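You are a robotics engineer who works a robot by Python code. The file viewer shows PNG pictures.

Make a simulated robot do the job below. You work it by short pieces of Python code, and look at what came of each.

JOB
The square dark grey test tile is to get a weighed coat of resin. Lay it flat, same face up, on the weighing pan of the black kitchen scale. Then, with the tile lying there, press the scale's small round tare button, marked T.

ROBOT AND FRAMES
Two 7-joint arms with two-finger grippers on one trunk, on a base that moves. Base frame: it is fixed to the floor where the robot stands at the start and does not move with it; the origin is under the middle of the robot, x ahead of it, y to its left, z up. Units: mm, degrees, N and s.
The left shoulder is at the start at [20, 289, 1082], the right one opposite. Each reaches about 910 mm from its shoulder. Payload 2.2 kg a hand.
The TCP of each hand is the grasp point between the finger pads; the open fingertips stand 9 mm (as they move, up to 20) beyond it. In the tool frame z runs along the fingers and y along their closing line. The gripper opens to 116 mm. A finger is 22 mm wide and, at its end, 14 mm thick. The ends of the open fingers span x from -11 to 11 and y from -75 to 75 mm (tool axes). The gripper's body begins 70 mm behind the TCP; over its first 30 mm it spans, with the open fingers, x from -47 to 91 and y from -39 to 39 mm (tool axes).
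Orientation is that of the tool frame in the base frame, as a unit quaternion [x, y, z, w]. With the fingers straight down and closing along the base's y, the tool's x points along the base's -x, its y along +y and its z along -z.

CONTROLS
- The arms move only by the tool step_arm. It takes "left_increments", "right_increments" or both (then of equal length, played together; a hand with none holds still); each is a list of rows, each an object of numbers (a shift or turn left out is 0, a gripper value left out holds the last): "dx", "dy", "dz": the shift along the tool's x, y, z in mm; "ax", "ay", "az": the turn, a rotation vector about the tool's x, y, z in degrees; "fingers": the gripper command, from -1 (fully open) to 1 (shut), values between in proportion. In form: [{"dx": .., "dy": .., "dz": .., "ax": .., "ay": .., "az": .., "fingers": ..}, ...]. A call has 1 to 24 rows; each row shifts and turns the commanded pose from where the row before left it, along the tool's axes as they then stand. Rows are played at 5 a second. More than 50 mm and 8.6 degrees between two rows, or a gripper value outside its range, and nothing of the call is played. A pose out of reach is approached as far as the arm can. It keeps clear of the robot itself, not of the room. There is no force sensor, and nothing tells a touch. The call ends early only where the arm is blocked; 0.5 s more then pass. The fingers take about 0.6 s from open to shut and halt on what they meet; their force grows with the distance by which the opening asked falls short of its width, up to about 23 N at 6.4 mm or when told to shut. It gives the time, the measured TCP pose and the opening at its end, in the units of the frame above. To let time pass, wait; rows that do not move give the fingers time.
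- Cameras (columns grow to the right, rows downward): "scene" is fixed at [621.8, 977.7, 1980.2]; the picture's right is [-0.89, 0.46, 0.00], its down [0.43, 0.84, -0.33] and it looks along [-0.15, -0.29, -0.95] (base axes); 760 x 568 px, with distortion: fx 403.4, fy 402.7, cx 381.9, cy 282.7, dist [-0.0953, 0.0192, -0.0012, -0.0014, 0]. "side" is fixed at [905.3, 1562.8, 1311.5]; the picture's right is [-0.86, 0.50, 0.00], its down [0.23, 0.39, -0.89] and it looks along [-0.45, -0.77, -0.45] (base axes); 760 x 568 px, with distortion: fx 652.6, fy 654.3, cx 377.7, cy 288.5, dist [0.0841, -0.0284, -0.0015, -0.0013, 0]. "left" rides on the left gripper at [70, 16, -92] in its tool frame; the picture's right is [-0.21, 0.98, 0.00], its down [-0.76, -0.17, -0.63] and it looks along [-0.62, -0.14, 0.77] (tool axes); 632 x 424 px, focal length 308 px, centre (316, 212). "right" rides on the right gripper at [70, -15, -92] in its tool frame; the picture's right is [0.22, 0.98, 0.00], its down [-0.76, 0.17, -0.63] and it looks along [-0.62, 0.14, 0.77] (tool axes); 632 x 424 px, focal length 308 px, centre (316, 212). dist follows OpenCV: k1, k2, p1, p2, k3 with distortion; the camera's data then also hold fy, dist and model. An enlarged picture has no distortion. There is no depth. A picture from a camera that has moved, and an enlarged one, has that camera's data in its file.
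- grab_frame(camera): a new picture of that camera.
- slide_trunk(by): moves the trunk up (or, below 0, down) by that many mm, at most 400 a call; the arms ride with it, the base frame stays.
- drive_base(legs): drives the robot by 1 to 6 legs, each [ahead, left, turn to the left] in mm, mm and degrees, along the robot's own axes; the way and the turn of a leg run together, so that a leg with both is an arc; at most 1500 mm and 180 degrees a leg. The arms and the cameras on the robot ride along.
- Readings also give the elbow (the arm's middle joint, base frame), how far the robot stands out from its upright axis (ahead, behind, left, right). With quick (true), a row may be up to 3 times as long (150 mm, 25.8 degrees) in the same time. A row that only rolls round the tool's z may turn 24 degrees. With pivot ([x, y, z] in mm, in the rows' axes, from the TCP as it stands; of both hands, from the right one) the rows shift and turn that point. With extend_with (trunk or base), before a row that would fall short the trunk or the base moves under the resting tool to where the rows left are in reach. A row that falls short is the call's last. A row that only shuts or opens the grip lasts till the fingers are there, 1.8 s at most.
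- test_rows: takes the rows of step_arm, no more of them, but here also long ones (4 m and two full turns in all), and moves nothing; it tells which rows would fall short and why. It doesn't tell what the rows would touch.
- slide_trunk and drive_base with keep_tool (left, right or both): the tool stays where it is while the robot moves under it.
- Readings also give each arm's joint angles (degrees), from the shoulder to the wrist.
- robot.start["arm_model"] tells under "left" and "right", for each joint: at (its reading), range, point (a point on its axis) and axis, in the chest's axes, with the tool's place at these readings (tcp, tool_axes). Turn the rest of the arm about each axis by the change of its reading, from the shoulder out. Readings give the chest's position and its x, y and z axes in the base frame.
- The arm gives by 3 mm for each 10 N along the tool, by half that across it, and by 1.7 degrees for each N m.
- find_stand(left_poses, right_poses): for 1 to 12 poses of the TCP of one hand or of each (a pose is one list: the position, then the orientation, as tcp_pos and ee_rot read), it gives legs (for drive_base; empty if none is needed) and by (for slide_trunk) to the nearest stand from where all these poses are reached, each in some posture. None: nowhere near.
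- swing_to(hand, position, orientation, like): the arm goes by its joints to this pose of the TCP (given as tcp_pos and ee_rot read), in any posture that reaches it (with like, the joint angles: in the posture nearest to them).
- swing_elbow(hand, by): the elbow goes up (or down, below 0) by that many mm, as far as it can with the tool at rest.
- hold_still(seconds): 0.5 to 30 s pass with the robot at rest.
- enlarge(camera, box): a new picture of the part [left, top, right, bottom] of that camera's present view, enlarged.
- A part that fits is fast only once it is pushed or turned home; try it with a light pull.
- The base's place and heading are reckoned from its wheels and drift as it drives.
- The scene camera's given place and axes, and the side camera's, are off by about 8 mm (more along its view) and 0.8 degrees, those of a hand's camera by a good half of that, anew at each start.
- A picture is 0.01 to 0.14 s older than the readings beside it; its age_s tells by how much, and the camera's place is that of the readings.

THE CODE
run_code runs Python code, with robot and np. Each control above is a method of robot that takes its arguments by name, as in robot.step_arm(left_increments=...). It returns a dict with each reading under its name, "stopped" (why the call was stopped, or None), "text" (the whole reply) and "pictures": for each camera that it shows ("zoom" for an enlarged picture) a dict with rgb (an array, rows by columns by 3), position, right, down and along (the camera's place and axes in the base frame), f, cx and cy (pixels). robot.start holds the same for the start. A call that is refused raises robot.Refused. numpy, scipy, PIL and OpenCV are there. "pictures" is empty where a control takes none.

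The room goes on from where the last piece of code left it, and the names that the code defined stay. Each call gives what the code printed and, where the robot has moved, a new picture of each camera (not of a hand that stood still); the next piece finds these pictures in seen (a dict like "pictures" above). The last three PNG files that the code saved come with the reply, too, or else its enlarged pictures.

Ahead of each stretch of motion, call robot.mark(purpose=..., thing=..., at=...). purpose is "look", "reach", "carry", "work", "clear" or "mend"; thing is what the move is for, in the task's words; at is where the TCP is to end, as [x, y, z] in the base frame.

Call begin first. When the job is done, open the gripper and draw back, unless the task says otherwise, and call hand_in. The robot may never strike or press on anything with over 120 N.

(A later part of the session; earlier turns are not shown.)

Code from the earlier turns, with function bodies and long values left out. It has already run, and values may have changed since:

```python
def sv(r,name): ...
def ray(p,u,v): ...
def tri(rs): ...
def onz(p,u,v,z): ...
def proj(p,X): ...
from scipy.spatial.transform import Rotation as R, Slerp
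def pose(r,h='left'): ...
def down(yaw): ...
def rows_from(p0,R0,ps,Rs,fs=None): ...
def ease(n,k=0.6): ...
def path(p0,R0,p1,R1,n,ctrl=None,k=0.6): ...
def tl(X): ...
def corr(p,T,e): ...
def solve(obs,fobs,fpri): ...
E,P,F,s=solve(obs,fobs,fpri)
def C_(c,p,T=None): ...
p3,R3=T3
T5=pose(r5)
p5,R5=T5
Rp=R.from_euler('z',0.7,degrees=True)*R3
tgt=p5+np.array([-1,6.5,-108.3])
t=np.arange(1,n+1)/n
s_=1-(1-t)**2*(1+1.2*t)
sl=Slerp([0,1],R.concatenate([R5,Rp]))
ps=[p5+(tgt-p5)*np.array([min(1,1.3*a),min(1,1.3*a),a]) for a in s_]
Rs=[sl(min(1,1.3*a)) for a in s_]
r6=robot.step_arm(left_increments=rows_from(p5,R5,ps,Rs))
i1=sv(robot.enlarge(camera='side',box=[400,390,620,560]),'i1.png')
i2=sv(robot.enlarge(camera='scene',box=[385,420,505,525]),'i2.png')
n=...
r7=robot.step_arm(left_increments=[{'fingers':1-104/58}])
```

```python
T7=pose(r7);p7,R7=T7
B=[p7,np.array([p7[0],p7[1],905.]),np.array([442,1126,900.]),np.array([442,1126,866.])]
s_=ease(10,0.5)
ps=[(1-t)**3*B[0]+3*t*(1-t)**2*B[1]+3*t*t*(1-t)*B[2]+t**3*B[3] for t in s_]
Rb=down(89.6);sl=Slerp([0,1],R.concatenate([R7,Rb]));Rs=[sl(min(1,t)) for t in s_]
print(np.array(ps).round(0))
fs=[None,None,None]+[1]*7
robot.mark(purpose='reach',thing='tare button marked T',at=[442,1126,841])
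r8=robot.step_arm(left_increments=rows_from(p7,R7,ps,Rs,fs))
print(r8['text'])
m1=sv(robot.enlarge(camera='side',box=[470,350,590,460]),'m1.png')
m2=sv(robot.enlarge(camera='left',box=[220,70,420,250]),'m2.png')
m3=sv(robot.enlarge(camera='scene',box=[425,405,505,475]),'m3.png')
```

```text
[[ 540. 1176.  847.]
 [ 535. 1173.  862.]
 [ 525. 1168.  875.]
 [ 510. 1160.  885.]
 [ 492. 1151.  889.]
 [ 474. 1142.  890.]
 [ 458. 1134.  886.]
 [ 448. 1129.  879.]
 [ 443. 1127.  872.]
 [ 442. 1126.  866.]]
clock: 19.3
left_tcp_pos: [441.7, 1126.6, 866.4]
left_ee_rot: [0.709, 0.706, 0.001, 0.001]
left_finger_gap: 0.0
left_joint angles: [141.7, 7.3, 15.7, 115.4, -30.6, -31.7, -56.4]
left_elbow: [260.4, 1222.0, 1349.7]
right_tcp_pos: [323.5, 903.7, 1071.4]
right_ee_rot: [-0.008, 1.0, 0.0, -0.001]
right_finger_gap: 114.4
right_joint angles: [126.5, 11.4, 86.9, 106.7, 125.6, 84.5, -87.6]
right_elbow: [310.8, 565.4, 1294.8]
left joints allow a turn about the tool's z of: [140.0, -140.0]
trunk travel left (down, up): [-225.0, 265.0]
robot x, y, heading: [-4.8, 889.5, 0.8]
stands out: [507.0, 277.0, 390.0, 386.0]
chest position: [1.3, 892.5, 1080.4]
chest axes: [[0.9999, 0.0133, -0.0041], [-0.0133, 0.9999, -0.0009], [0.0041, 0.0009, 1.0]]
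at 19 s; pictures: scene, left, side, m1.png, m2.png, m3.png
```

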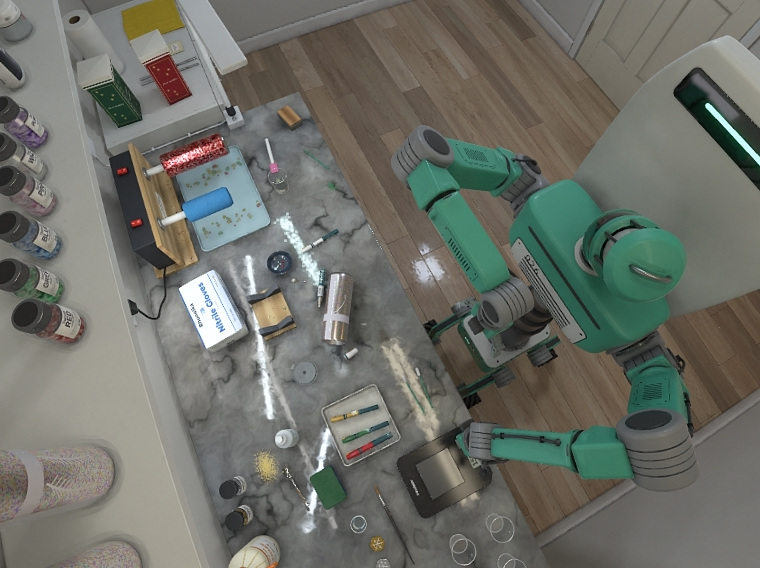

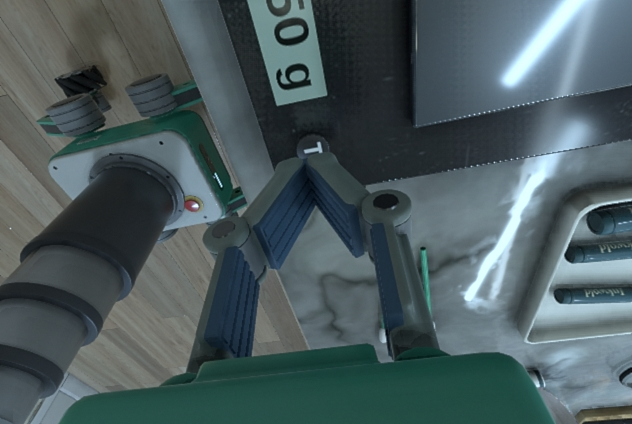

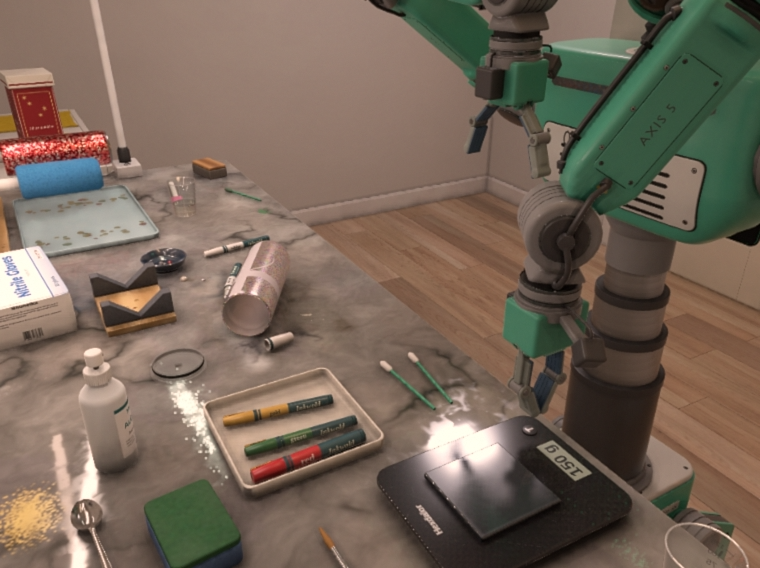

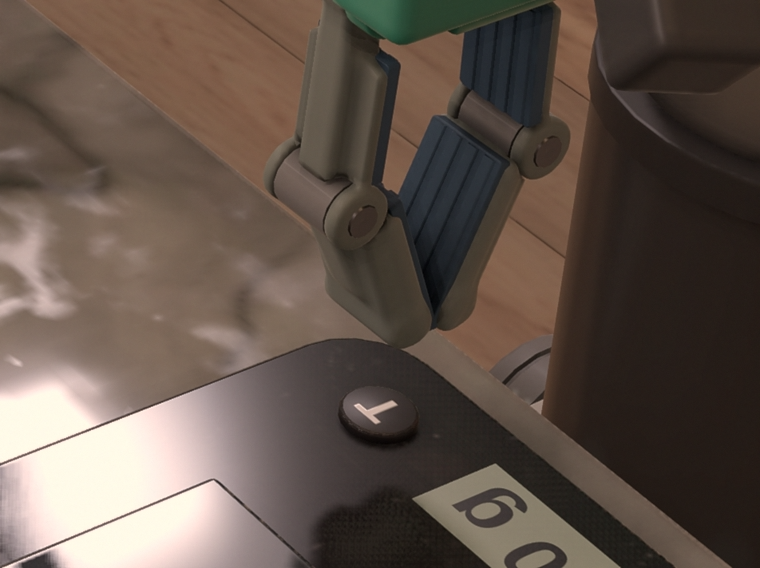

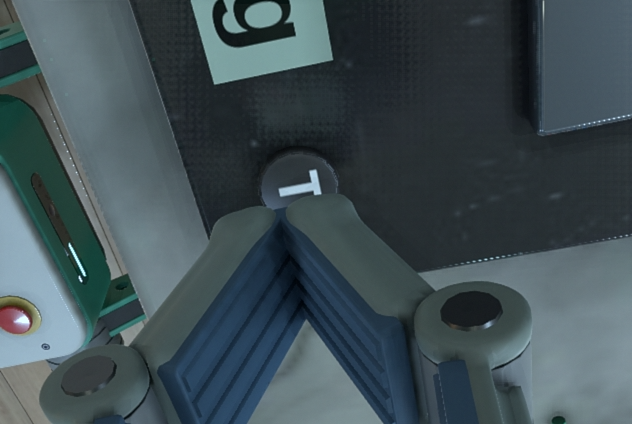

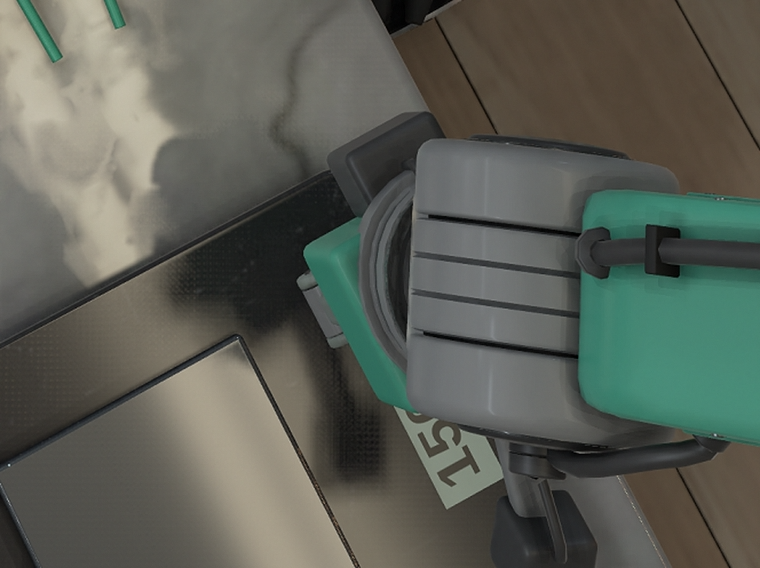

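```python
T8=pose(r8)
cm=C_('left',m2,T8)
# offset between arm readings and the fixed cameras, from the display corners and button seen in the hand camera
offs=[]
for n,uv in [('d2',(214,85)),('d1',(333,61)),('T',(300,185))]:
    q=onz(cm,*uv,P[n][2]);offs.append(P[n]-q);print(n,q.round(1),P[n].round(1))
off=np.mean(offs,0);print(off)
cm2=dict(cm);cm2['position']=cm['position']+off
cs_=C_('side',m1)
for n,a,b in [('T',(378,410),(300,185)),('tip meet',(435,326),(279,210)),('far piv',(362,221),(471,311)),('near piv',(547,151),(89,374))]:
    x,e=tri([ray(cs_,*a),ray(cm2,*b)]);print(n,x.round(1),e,T8[1].inv().apply(x-off-T8[0]).round(1))
print('button dia',np.linalg.norm(onz(cm,260,190,816.5)-onz(cm,339,178,816.5)))
n1=sv(robot.enlarge(camera='side',box=[505,390,565,445]),'n1.png')
```

```text
d2 [ 429.5 1149.3  814.5] [ 432.2 1148.3  814.5]
d1 [ 453.7 1148.7  814.3] [ 455.4 1147.7  814.3]
T [ 441.7 1125.   816.6] [ 443.3 1122.9  816.6]
[ 1.99203738 -1.36221765  0.        ]
T [ 443.9 1123.6  817. ] [0.2, 0.2] [-1.6  0.  49.4]
tip meet [ 442.7 1135.7  848.3] [0.0, 0.0] [10.4 -1.1 18.1]
far piv [ 468.8 1136.2  886. ] [0.3, 0.3] [ 11.   25.2 -19.5]
near piv [ 418.1 1137.9  887.1] [0.1, 0.1] [ 12.5 -25.6 -20.8]
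button dia 17.337522771124874
at 19 s; pictures: n1.png
```

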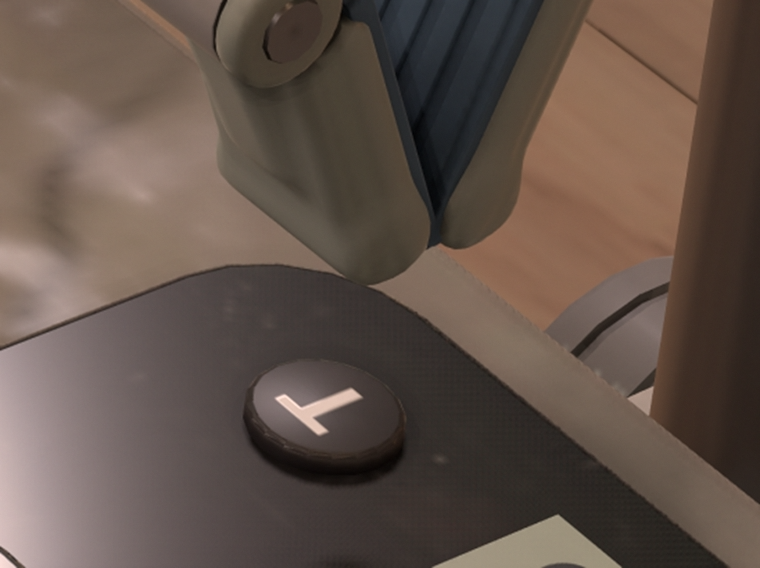

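```python
def on_toolx(p,u,v,xt,T,off):
    o,d=ray(p,u,v);o=T[1].inv().apply(o-off-T[0]);d=T[1].inv().apply(d)
    return (o+d*(xt-o[0])/d[0]).round(1)
cn=C_('side',n1)
for xt in (7,9,10.5):
    print(xt,[on_toolx(cn,*uv,xt,T8,off).tolist() for uv in [(433,246),(410,268),(375,283),(350,277),(455,249),(485,240),(510,215)]])
for xt in (8,10):
    print('hand',xt,[on_toolx(cm,*uv,xt,T8,0).tolist() for uv in [(279,209),(300,199),(325,195),(345,197),(357,212),(262,206),(240,209),(218,220)]])
# button height: side wall at its near edge
a=onz(cn,345,457,817);o,d=ray(cn,345,473);t=np.linalg.norm((a-o)[:2])/np.linalg.norm(d[:2]);print(a,o+d*t)
```

```text
7 [[7.0, -4.2, 22.5], [7.0, -1.1, 24.3], [7.0, 3.9, 24.4], [7.0, 7.9, 22.0], [7.0, -7.7, 24.3], [7.0, -12.2, 24.8], [7.0, -15.5, 22.6]]
9 [[9.0, -2.1, 20.3], [9.0, 1.0, 22.1], [9.0, 6.0, 22.2], [9.0, 10.0, 19.9], [9.0, -5.5, 22.1], [9.0, -10.0, 22.6], [9.0, -13.3, 20.4]]
10.5 [[10.5, -0.5, 18.7], [10.5, 2.6, 20.5], [10.5, 7.6, 20.6], [10.5, 11.5, 18.3], [10.5, -3.9, 20.5], [10.5, -8.4, 20.9], [10.5, -11.7, 18.8]]
hand 8 [[8.0, -1.8, 23.0], [8.0, 2.1, 25.3], [8.0, 6.7, 25.0], [8.0, 10.3, 22.8], [8.0, 12.0, 16.7], [8.0, -5.1, 25.4], [8.0, -9.3, 25.9], [8.0, -13.2, 23.3]]
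hand 10 [[10.0, -1.2, 19.3], [10.0, 2.5, 21.5], [10.0, 7.0, 21.2], [10.0, 10.4, 19.1], [10.0, 12.2, 13.2], [10.0, -4.4, 21.6], [10.0, -8.4, 22.0], [10.0, -12.3, 19.6]]
[ 447.66207185 1131.12428239  817.        ] [ 447.50729093 1131.28813702  814.78730468]
at 19 s; pictures: none, as the robot has not moved
```

```python
robot.mark(purpose='work',thing='press the tare button marked T',at=[442,1125,835])
r9=robot.step_arm(left_increments=[{'dx':-1.0,'dy':0.4,'dz':12},{'dx':-0.6,'dy':0.3,'dz':11},{'dz':5.5},{'dz':3}])
print(r9['text'])
o1=sv(robot.enlarge(camera='side',box=[495,395,605,485]),'o1.png')
o2=sv(robot.enlarge(camera='left',box=[200,0,440,250]),'o2.png')
```

```text
clock: 20.4
left_tcp_pos: [441.8, 1124.1, 836.7]
left_ee_rot: [0.709, 0.706, 0.002, 0.001]
left_finger_gap: 0.0
left_joint angles: [137.8, 5.6, 14.7, 114.6, -31.4, -27.9, -55.4]
left_elbow: [278.5, 1211.8, 1328.2]
right_tcp_pos: [322.1, 904.1, 1071.6]
right_ee_rot: [-0.008, 1.0, 0.0, -0.001]
right_finger_gap: 114.4
right_joint angles: [126.6, 11.4, 86.9, 106.7, 125.6, 84.5, -87.6]
right_elbow: [313.2, 565.7, 1294.7]
left joints allow a turn about the tool's z of: [140.0, -140.0]
trunk travel left (down, up): [-225.0, 265.0]
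robot x, y, heading: [-4.6, 889.5, 0.8]
stands out: [508.0, 277.0, 378.0, 386.0]
chest position: [-0.5, 893.3, 1080.9]
chest axes: [[0.9999, 0.0133, -0.0029], [-0.0133, 0.9999, -0.0008], [0.0029, 0.0009, 1.0]]
at 20 s; pictures: scene, left, side, o1.png, o2.png
```

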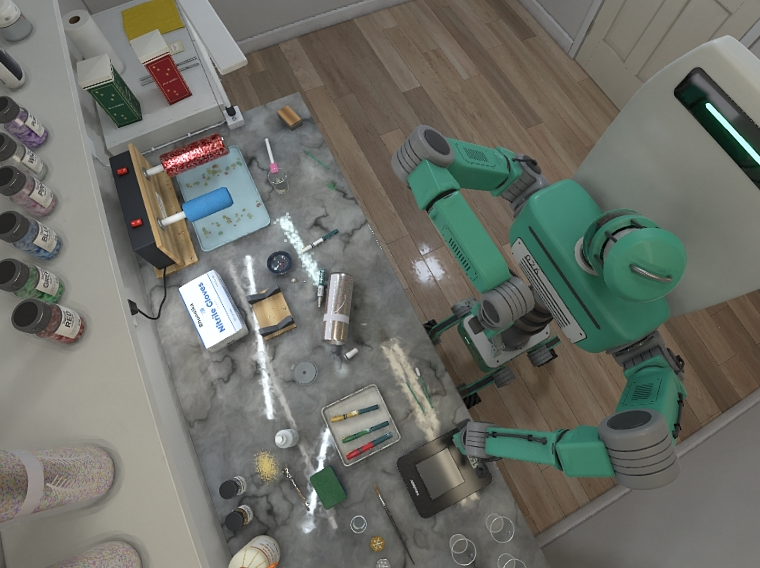

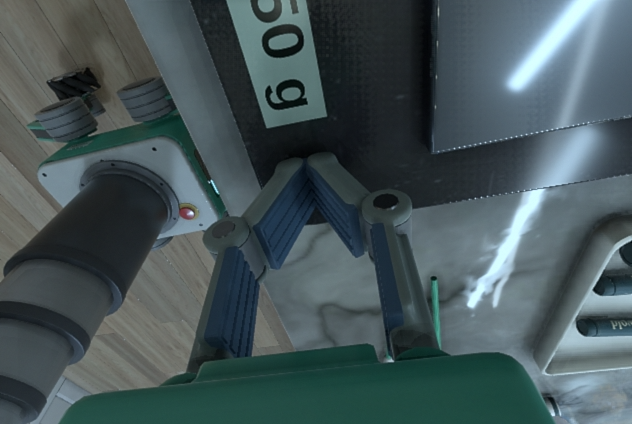

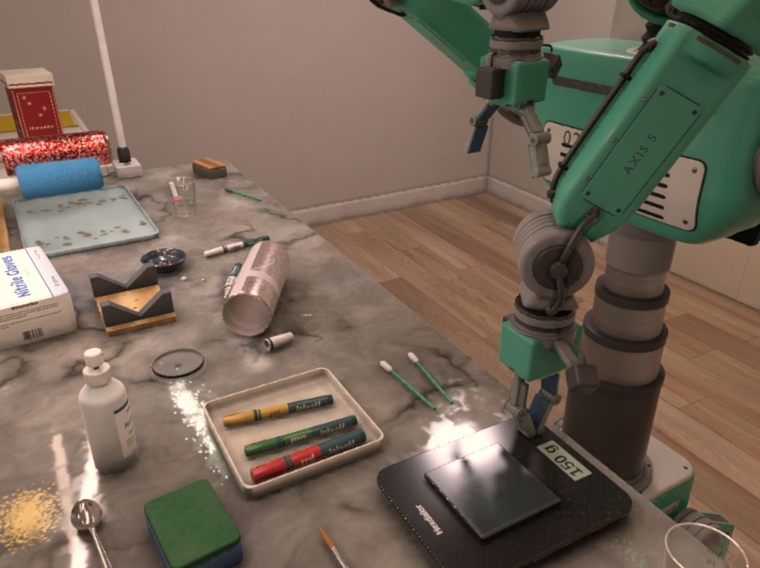

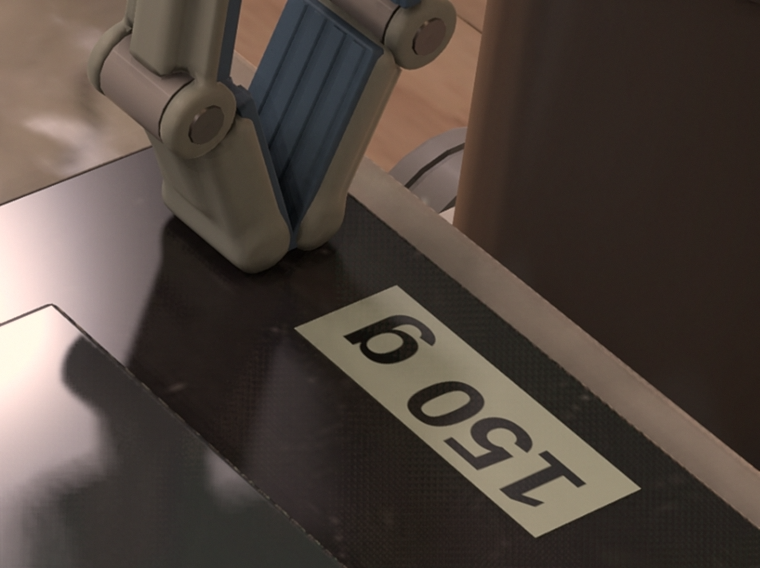

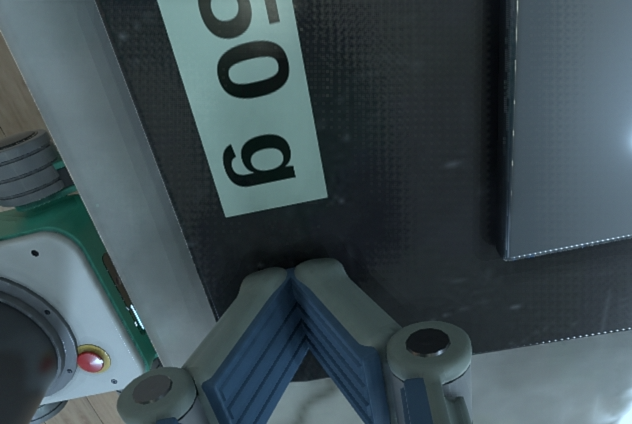

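```python
T9=pose(r9)
q1=sv(robot.enlarge(camera='side',box=[505,405,555,448]),'q1.png')
q2=sv(robot.enlarge(camera='left',box=[265,125,355,195]),'q2.png')
cq=C_('side',o1);cl=C_('left',o2,T9)
offs=[P[n]-onz(cl,*uv,P[n][2]) for n,uv in [('d2',(225,217)),('d1',(328,197))]];off9=np.mean(offs,0);print(off9)
cl['position']=cl['position']+off9
for n,a,b in [('tip meet',(294,248),(292,268)),('far piv',(206,124),(427,342)),('near piv',(429,37),(152,389))]:
    print(n,tri([ray(cq,*a),ray(cl,*b)]))
```

```text
[ 1.31172971 -0.67290007  0.        ]
tip meet (array([ 444.29415841, 1134.32948745,  818.44284747]), [0.2, 0.2])
far piv (array([ 469.51846213, 1134.25882884,  855.92594422]), [0.3, 0.3])
near piv (array([ 418.54973171, 1135.57994544,  856.69659442]), [0.1, 0.1])
at 20 s; pictures: q1.png, q2.png
```

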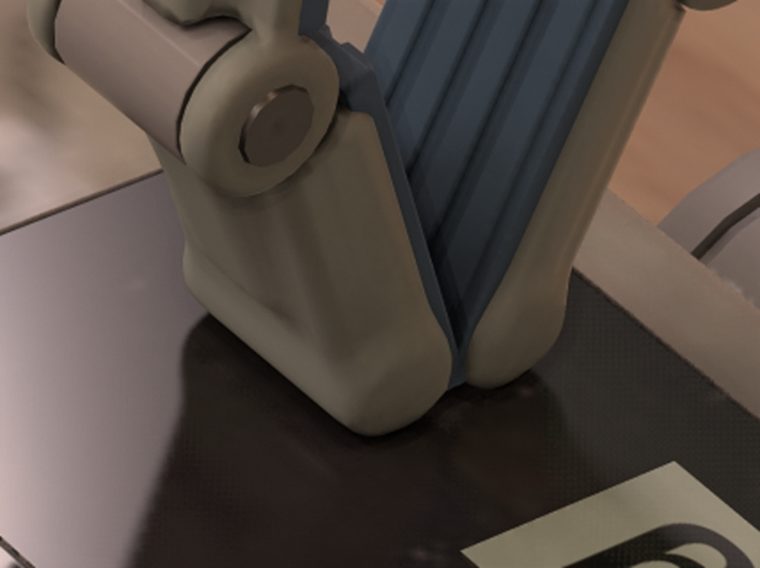

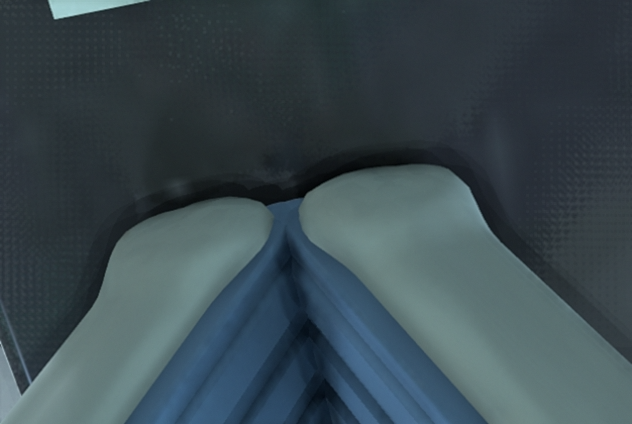

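```python
robot.mark(purpose='clear',thing='tare button marked T',at=[442,1125,870])
r10=robot.step_arm(left_increments=[{'dz':-8},{'dz':-15},{'dz':-12}])
print(r10['text'])
s1=sv(robot.enlarge(camera='side',box=[410,380,640,552]),'s1.png')
```

```text
clock: 21.6
left_tcp_pos: [442.6, 1124.1, 868.4]
left_ee_rot: [0.709, 0.706, 0.002, 0.001]
left_finger_gap: 0.0
left_joint angles: [141.9, 7.3, 16.0, 115.1, -30.4, -32.2, -56.4]
left_elbow: [258.7, 1223.2, 1350.5]
right_tcp_pos: [324.7, 903.1, 1071.6]
right_ee_rot: [-0.008, 1.0, 0.0, -0.001]
right_finger_gap: 114.4
right_joint angles: [126.5, 11.4, 86.9, 106.7, 125.6, 84.5, -87.6]
right_elbow: [314.1, 566.7, 1294.1]
left joints allow a turn about the tool's z of: [140.0, -140.0]
trunk travel left (down, up): [-225.0, 265.0]
robot x, y, heading: [-4.7, 889.5, 0.8]
stands out: [508.0, 277.0, 390.0, 386.0]
chest position: [0.1, 892.8, 1080.6]
chest axes: [[0.9999, 0.0132, -0.004], [-0.0132, 0.9999, -0.0009], [0.004, 0.0009, 1.0]]
at 22 s; pictures: scene, left, side, s1.png
```

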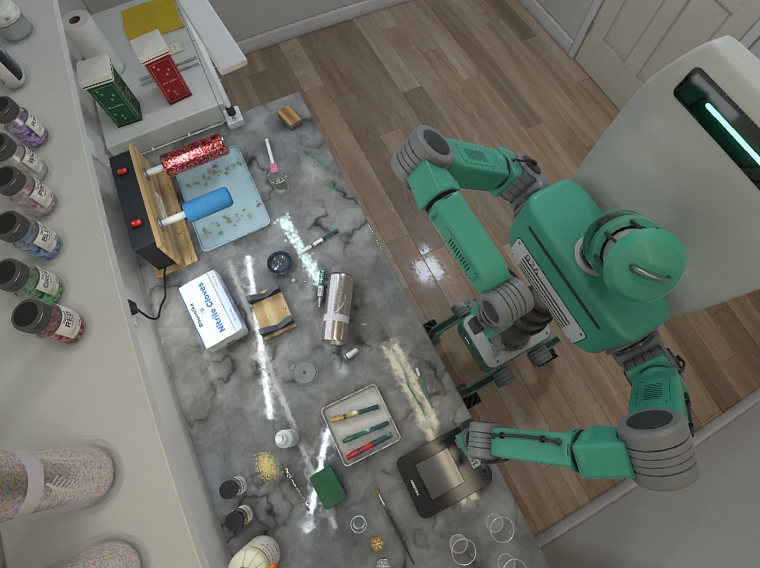

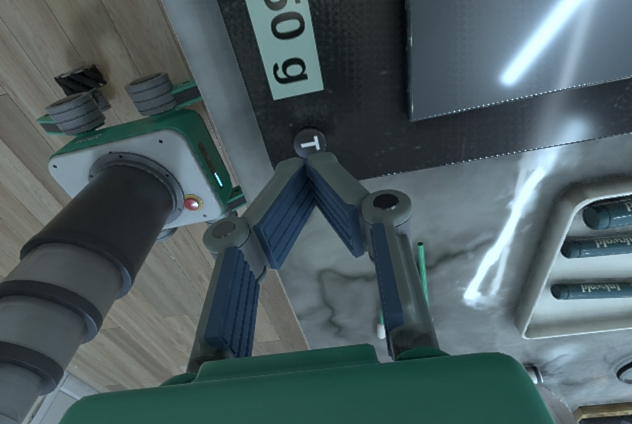

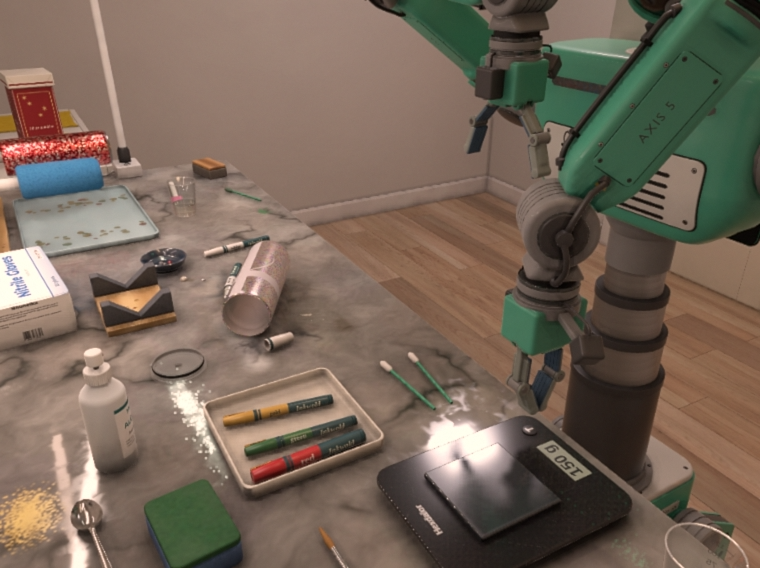

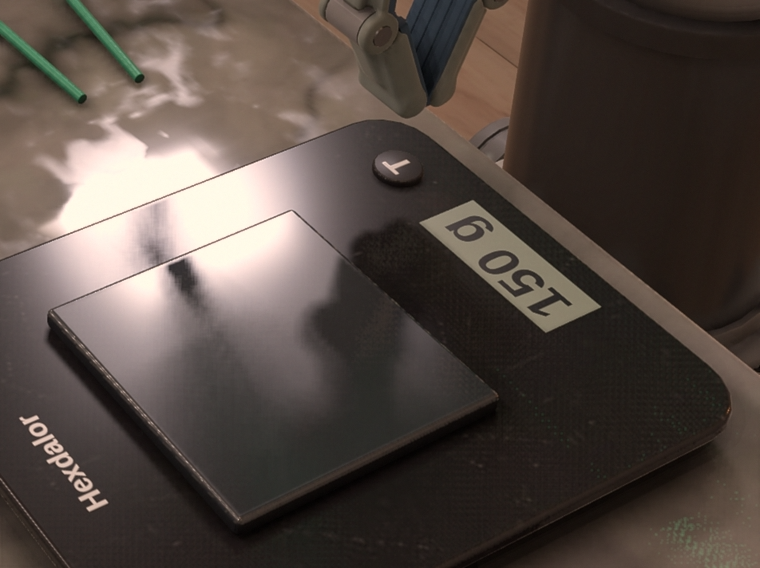

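```python
r11=robot.hold_still(seconds=1.5)
s2=sv(robot.enlarge(camera='side',box=[495,395,605,485]),'s2.png')
print(r11['clock'],r11['left_tcp_pos'])
```

```text
23.1 [443.1, 1124.0, 868.9]
at 23 s; pictures: scene, side, s2.png
```

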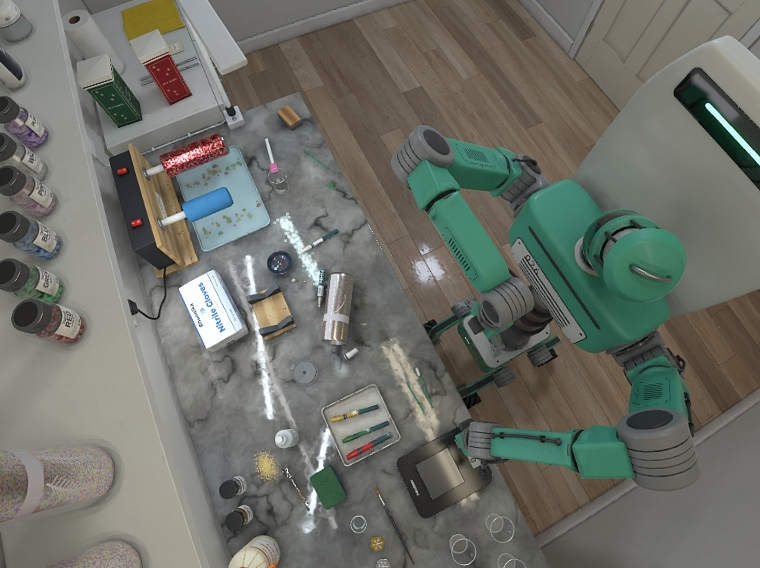

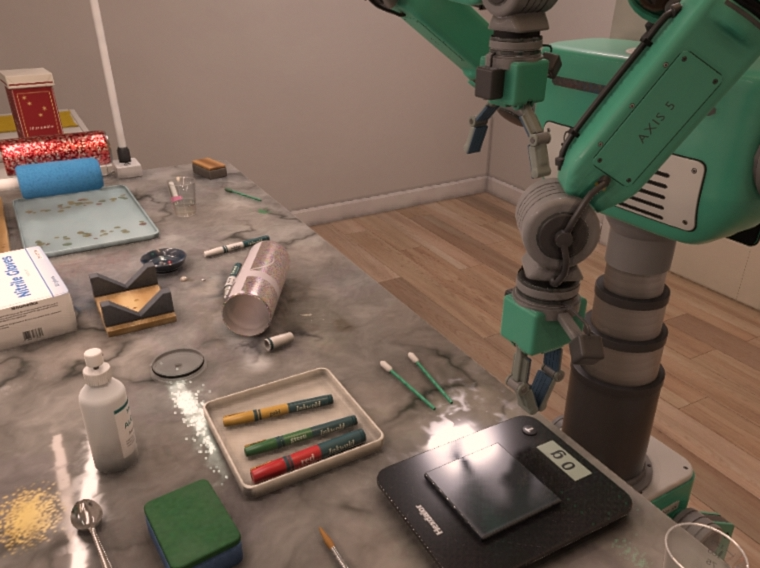

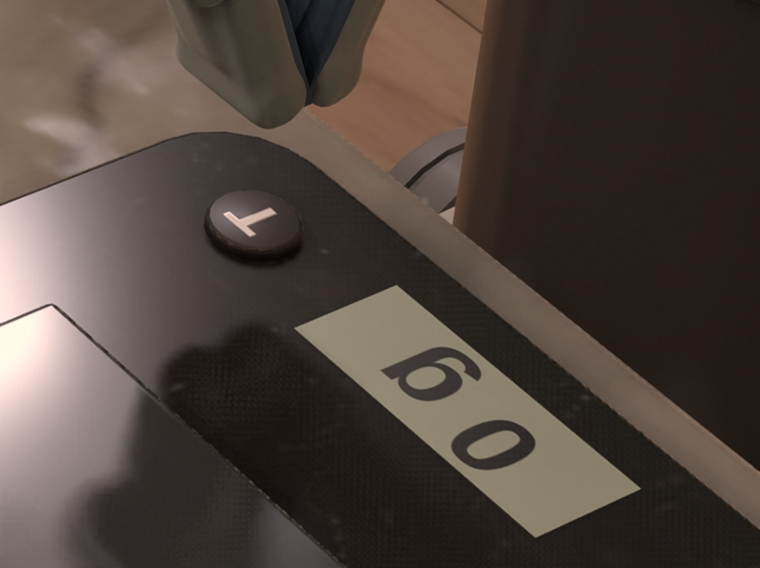

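```python
p11,R11=pose(r11)
end=[425,1150,1000]
robot.mark(purpose='clear',thing='kitchen scale with the tile',at=end)
ps,Rs=path(p11,R11,end,R11,6,ctrl=[p11[0],p11[1],945],k=0.7)
r12=robot.step_arm(left_increments=rows_from(p11,R11,ps,Rs,[None]+[-1]*5))
print(r12['text'])
t1=sv(robot.enlarge(camera='side',box=[370,375,640,568]),'t1.png')
t2=sv(robot.enlarge(camera='scene',box=[140,80,520,568]),'t2.png')
```

```text
clock: 24.7
left_tcp_pos: [423.8, 1150.3, 1000.9]
left_ee_rot: [0.71, 0.704, 0.001, 0.002]
left_finger_gap: 114.3
left_joint angles: [158.6, 15.6, 17.9, 115.3, -27.0, -50.7, -61.7]
left_elbow: [169.7, 1271.5, 1398.0]
right_tcp_pos: [324.5, 903.3, 1071.6]
right_ee_rot: [-0.008, 1.0, 0.0, -0.001]
right_finger_gap: 114.4
right_joint angles: [126.5, 11.4, 86.8, 106.6, 125.6, 84.5, -87.6]
right_elbow: [314.1, 566.7, 1294.1]
left joints allow a turn about the tool's z of: [140.0, -140.0]
trunk travel left (down, up): [-225.0, 265.0]
robot x, y, heading: [-4.7, 889.5, 0.8]
stands out: [508.0, 277.0, 448.0, 385.0]
chest position: [-0.7, 893.3, 1079.9]
chest axes: [[0.9999, 0.0132, -0.0034], [-0.0132, 0.9999, -0.0012], [0.0034, 0.0012, 1.0]]
at 25 s; pictures: scene, left, side, t1.png, t2.png
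```

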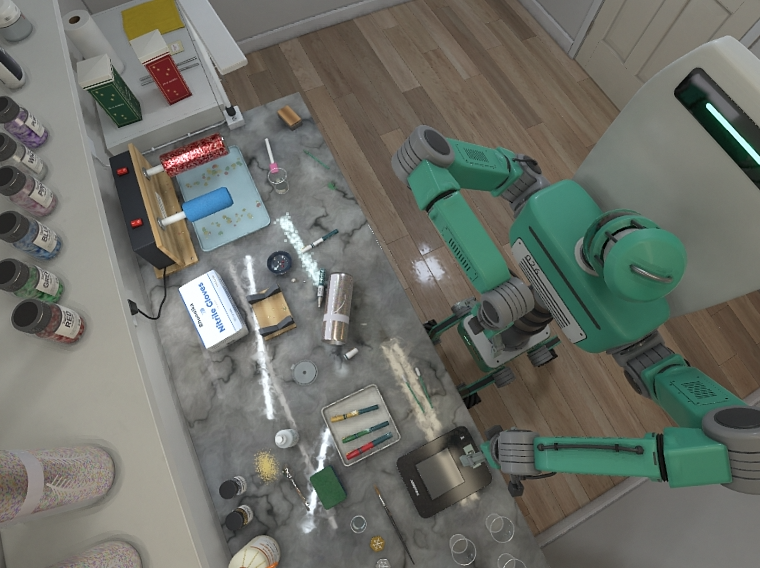

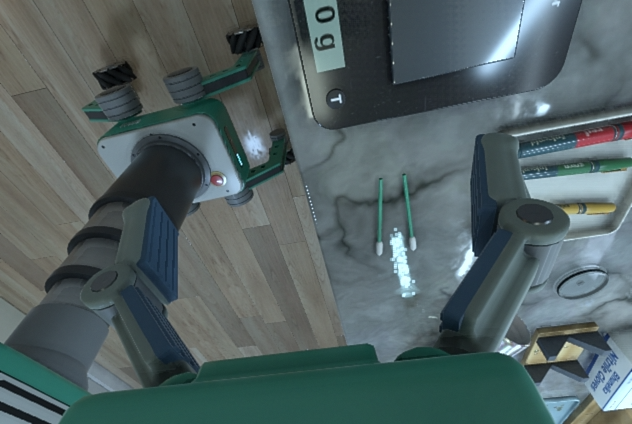

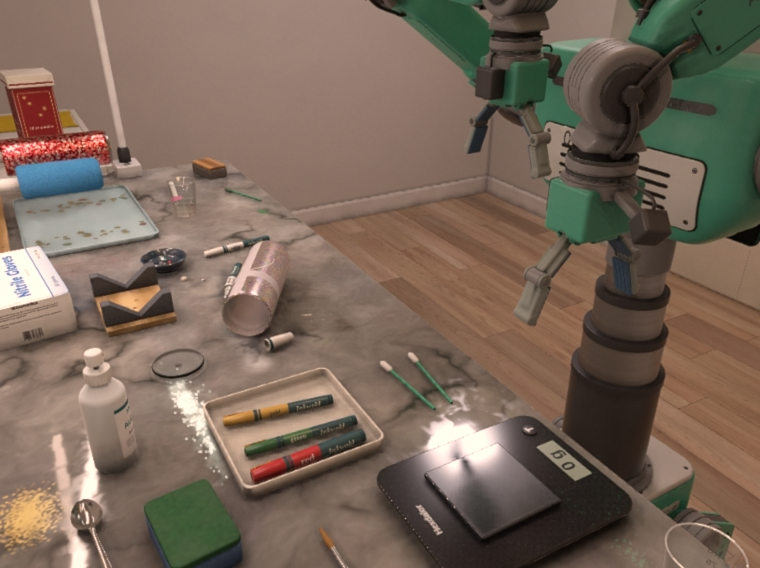

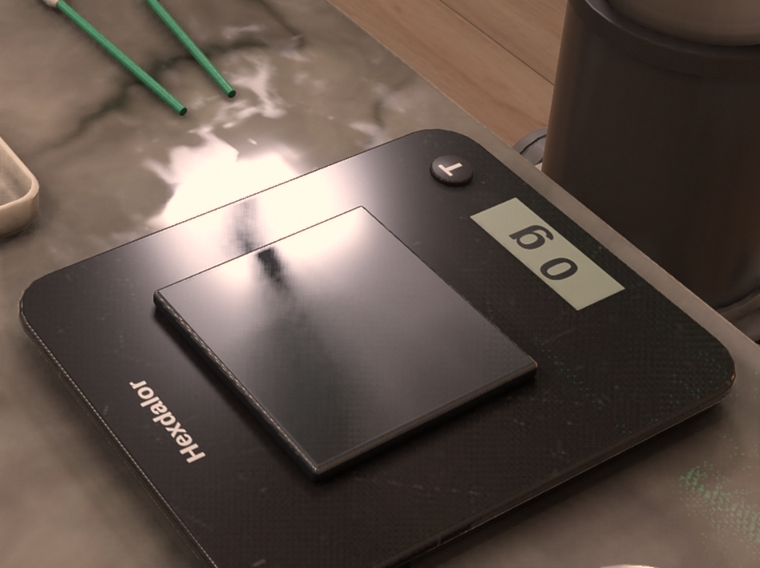

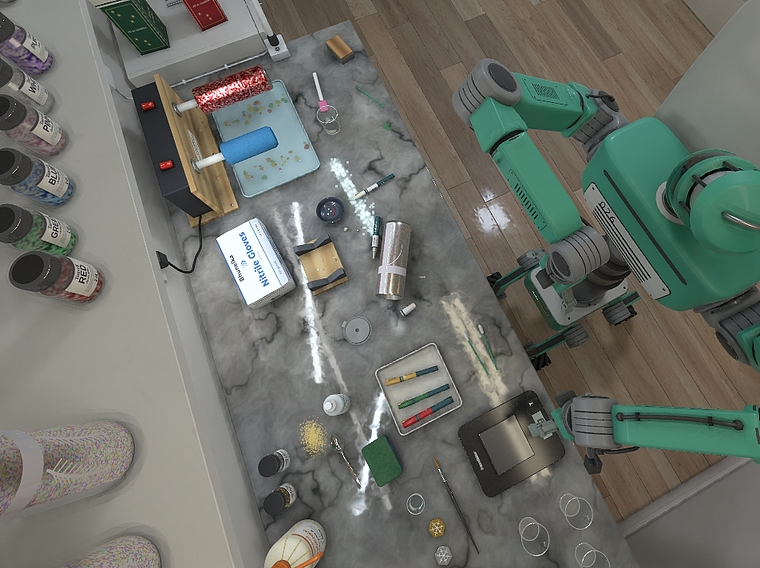

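Request:
hand_in()

```text
Handed in.
```

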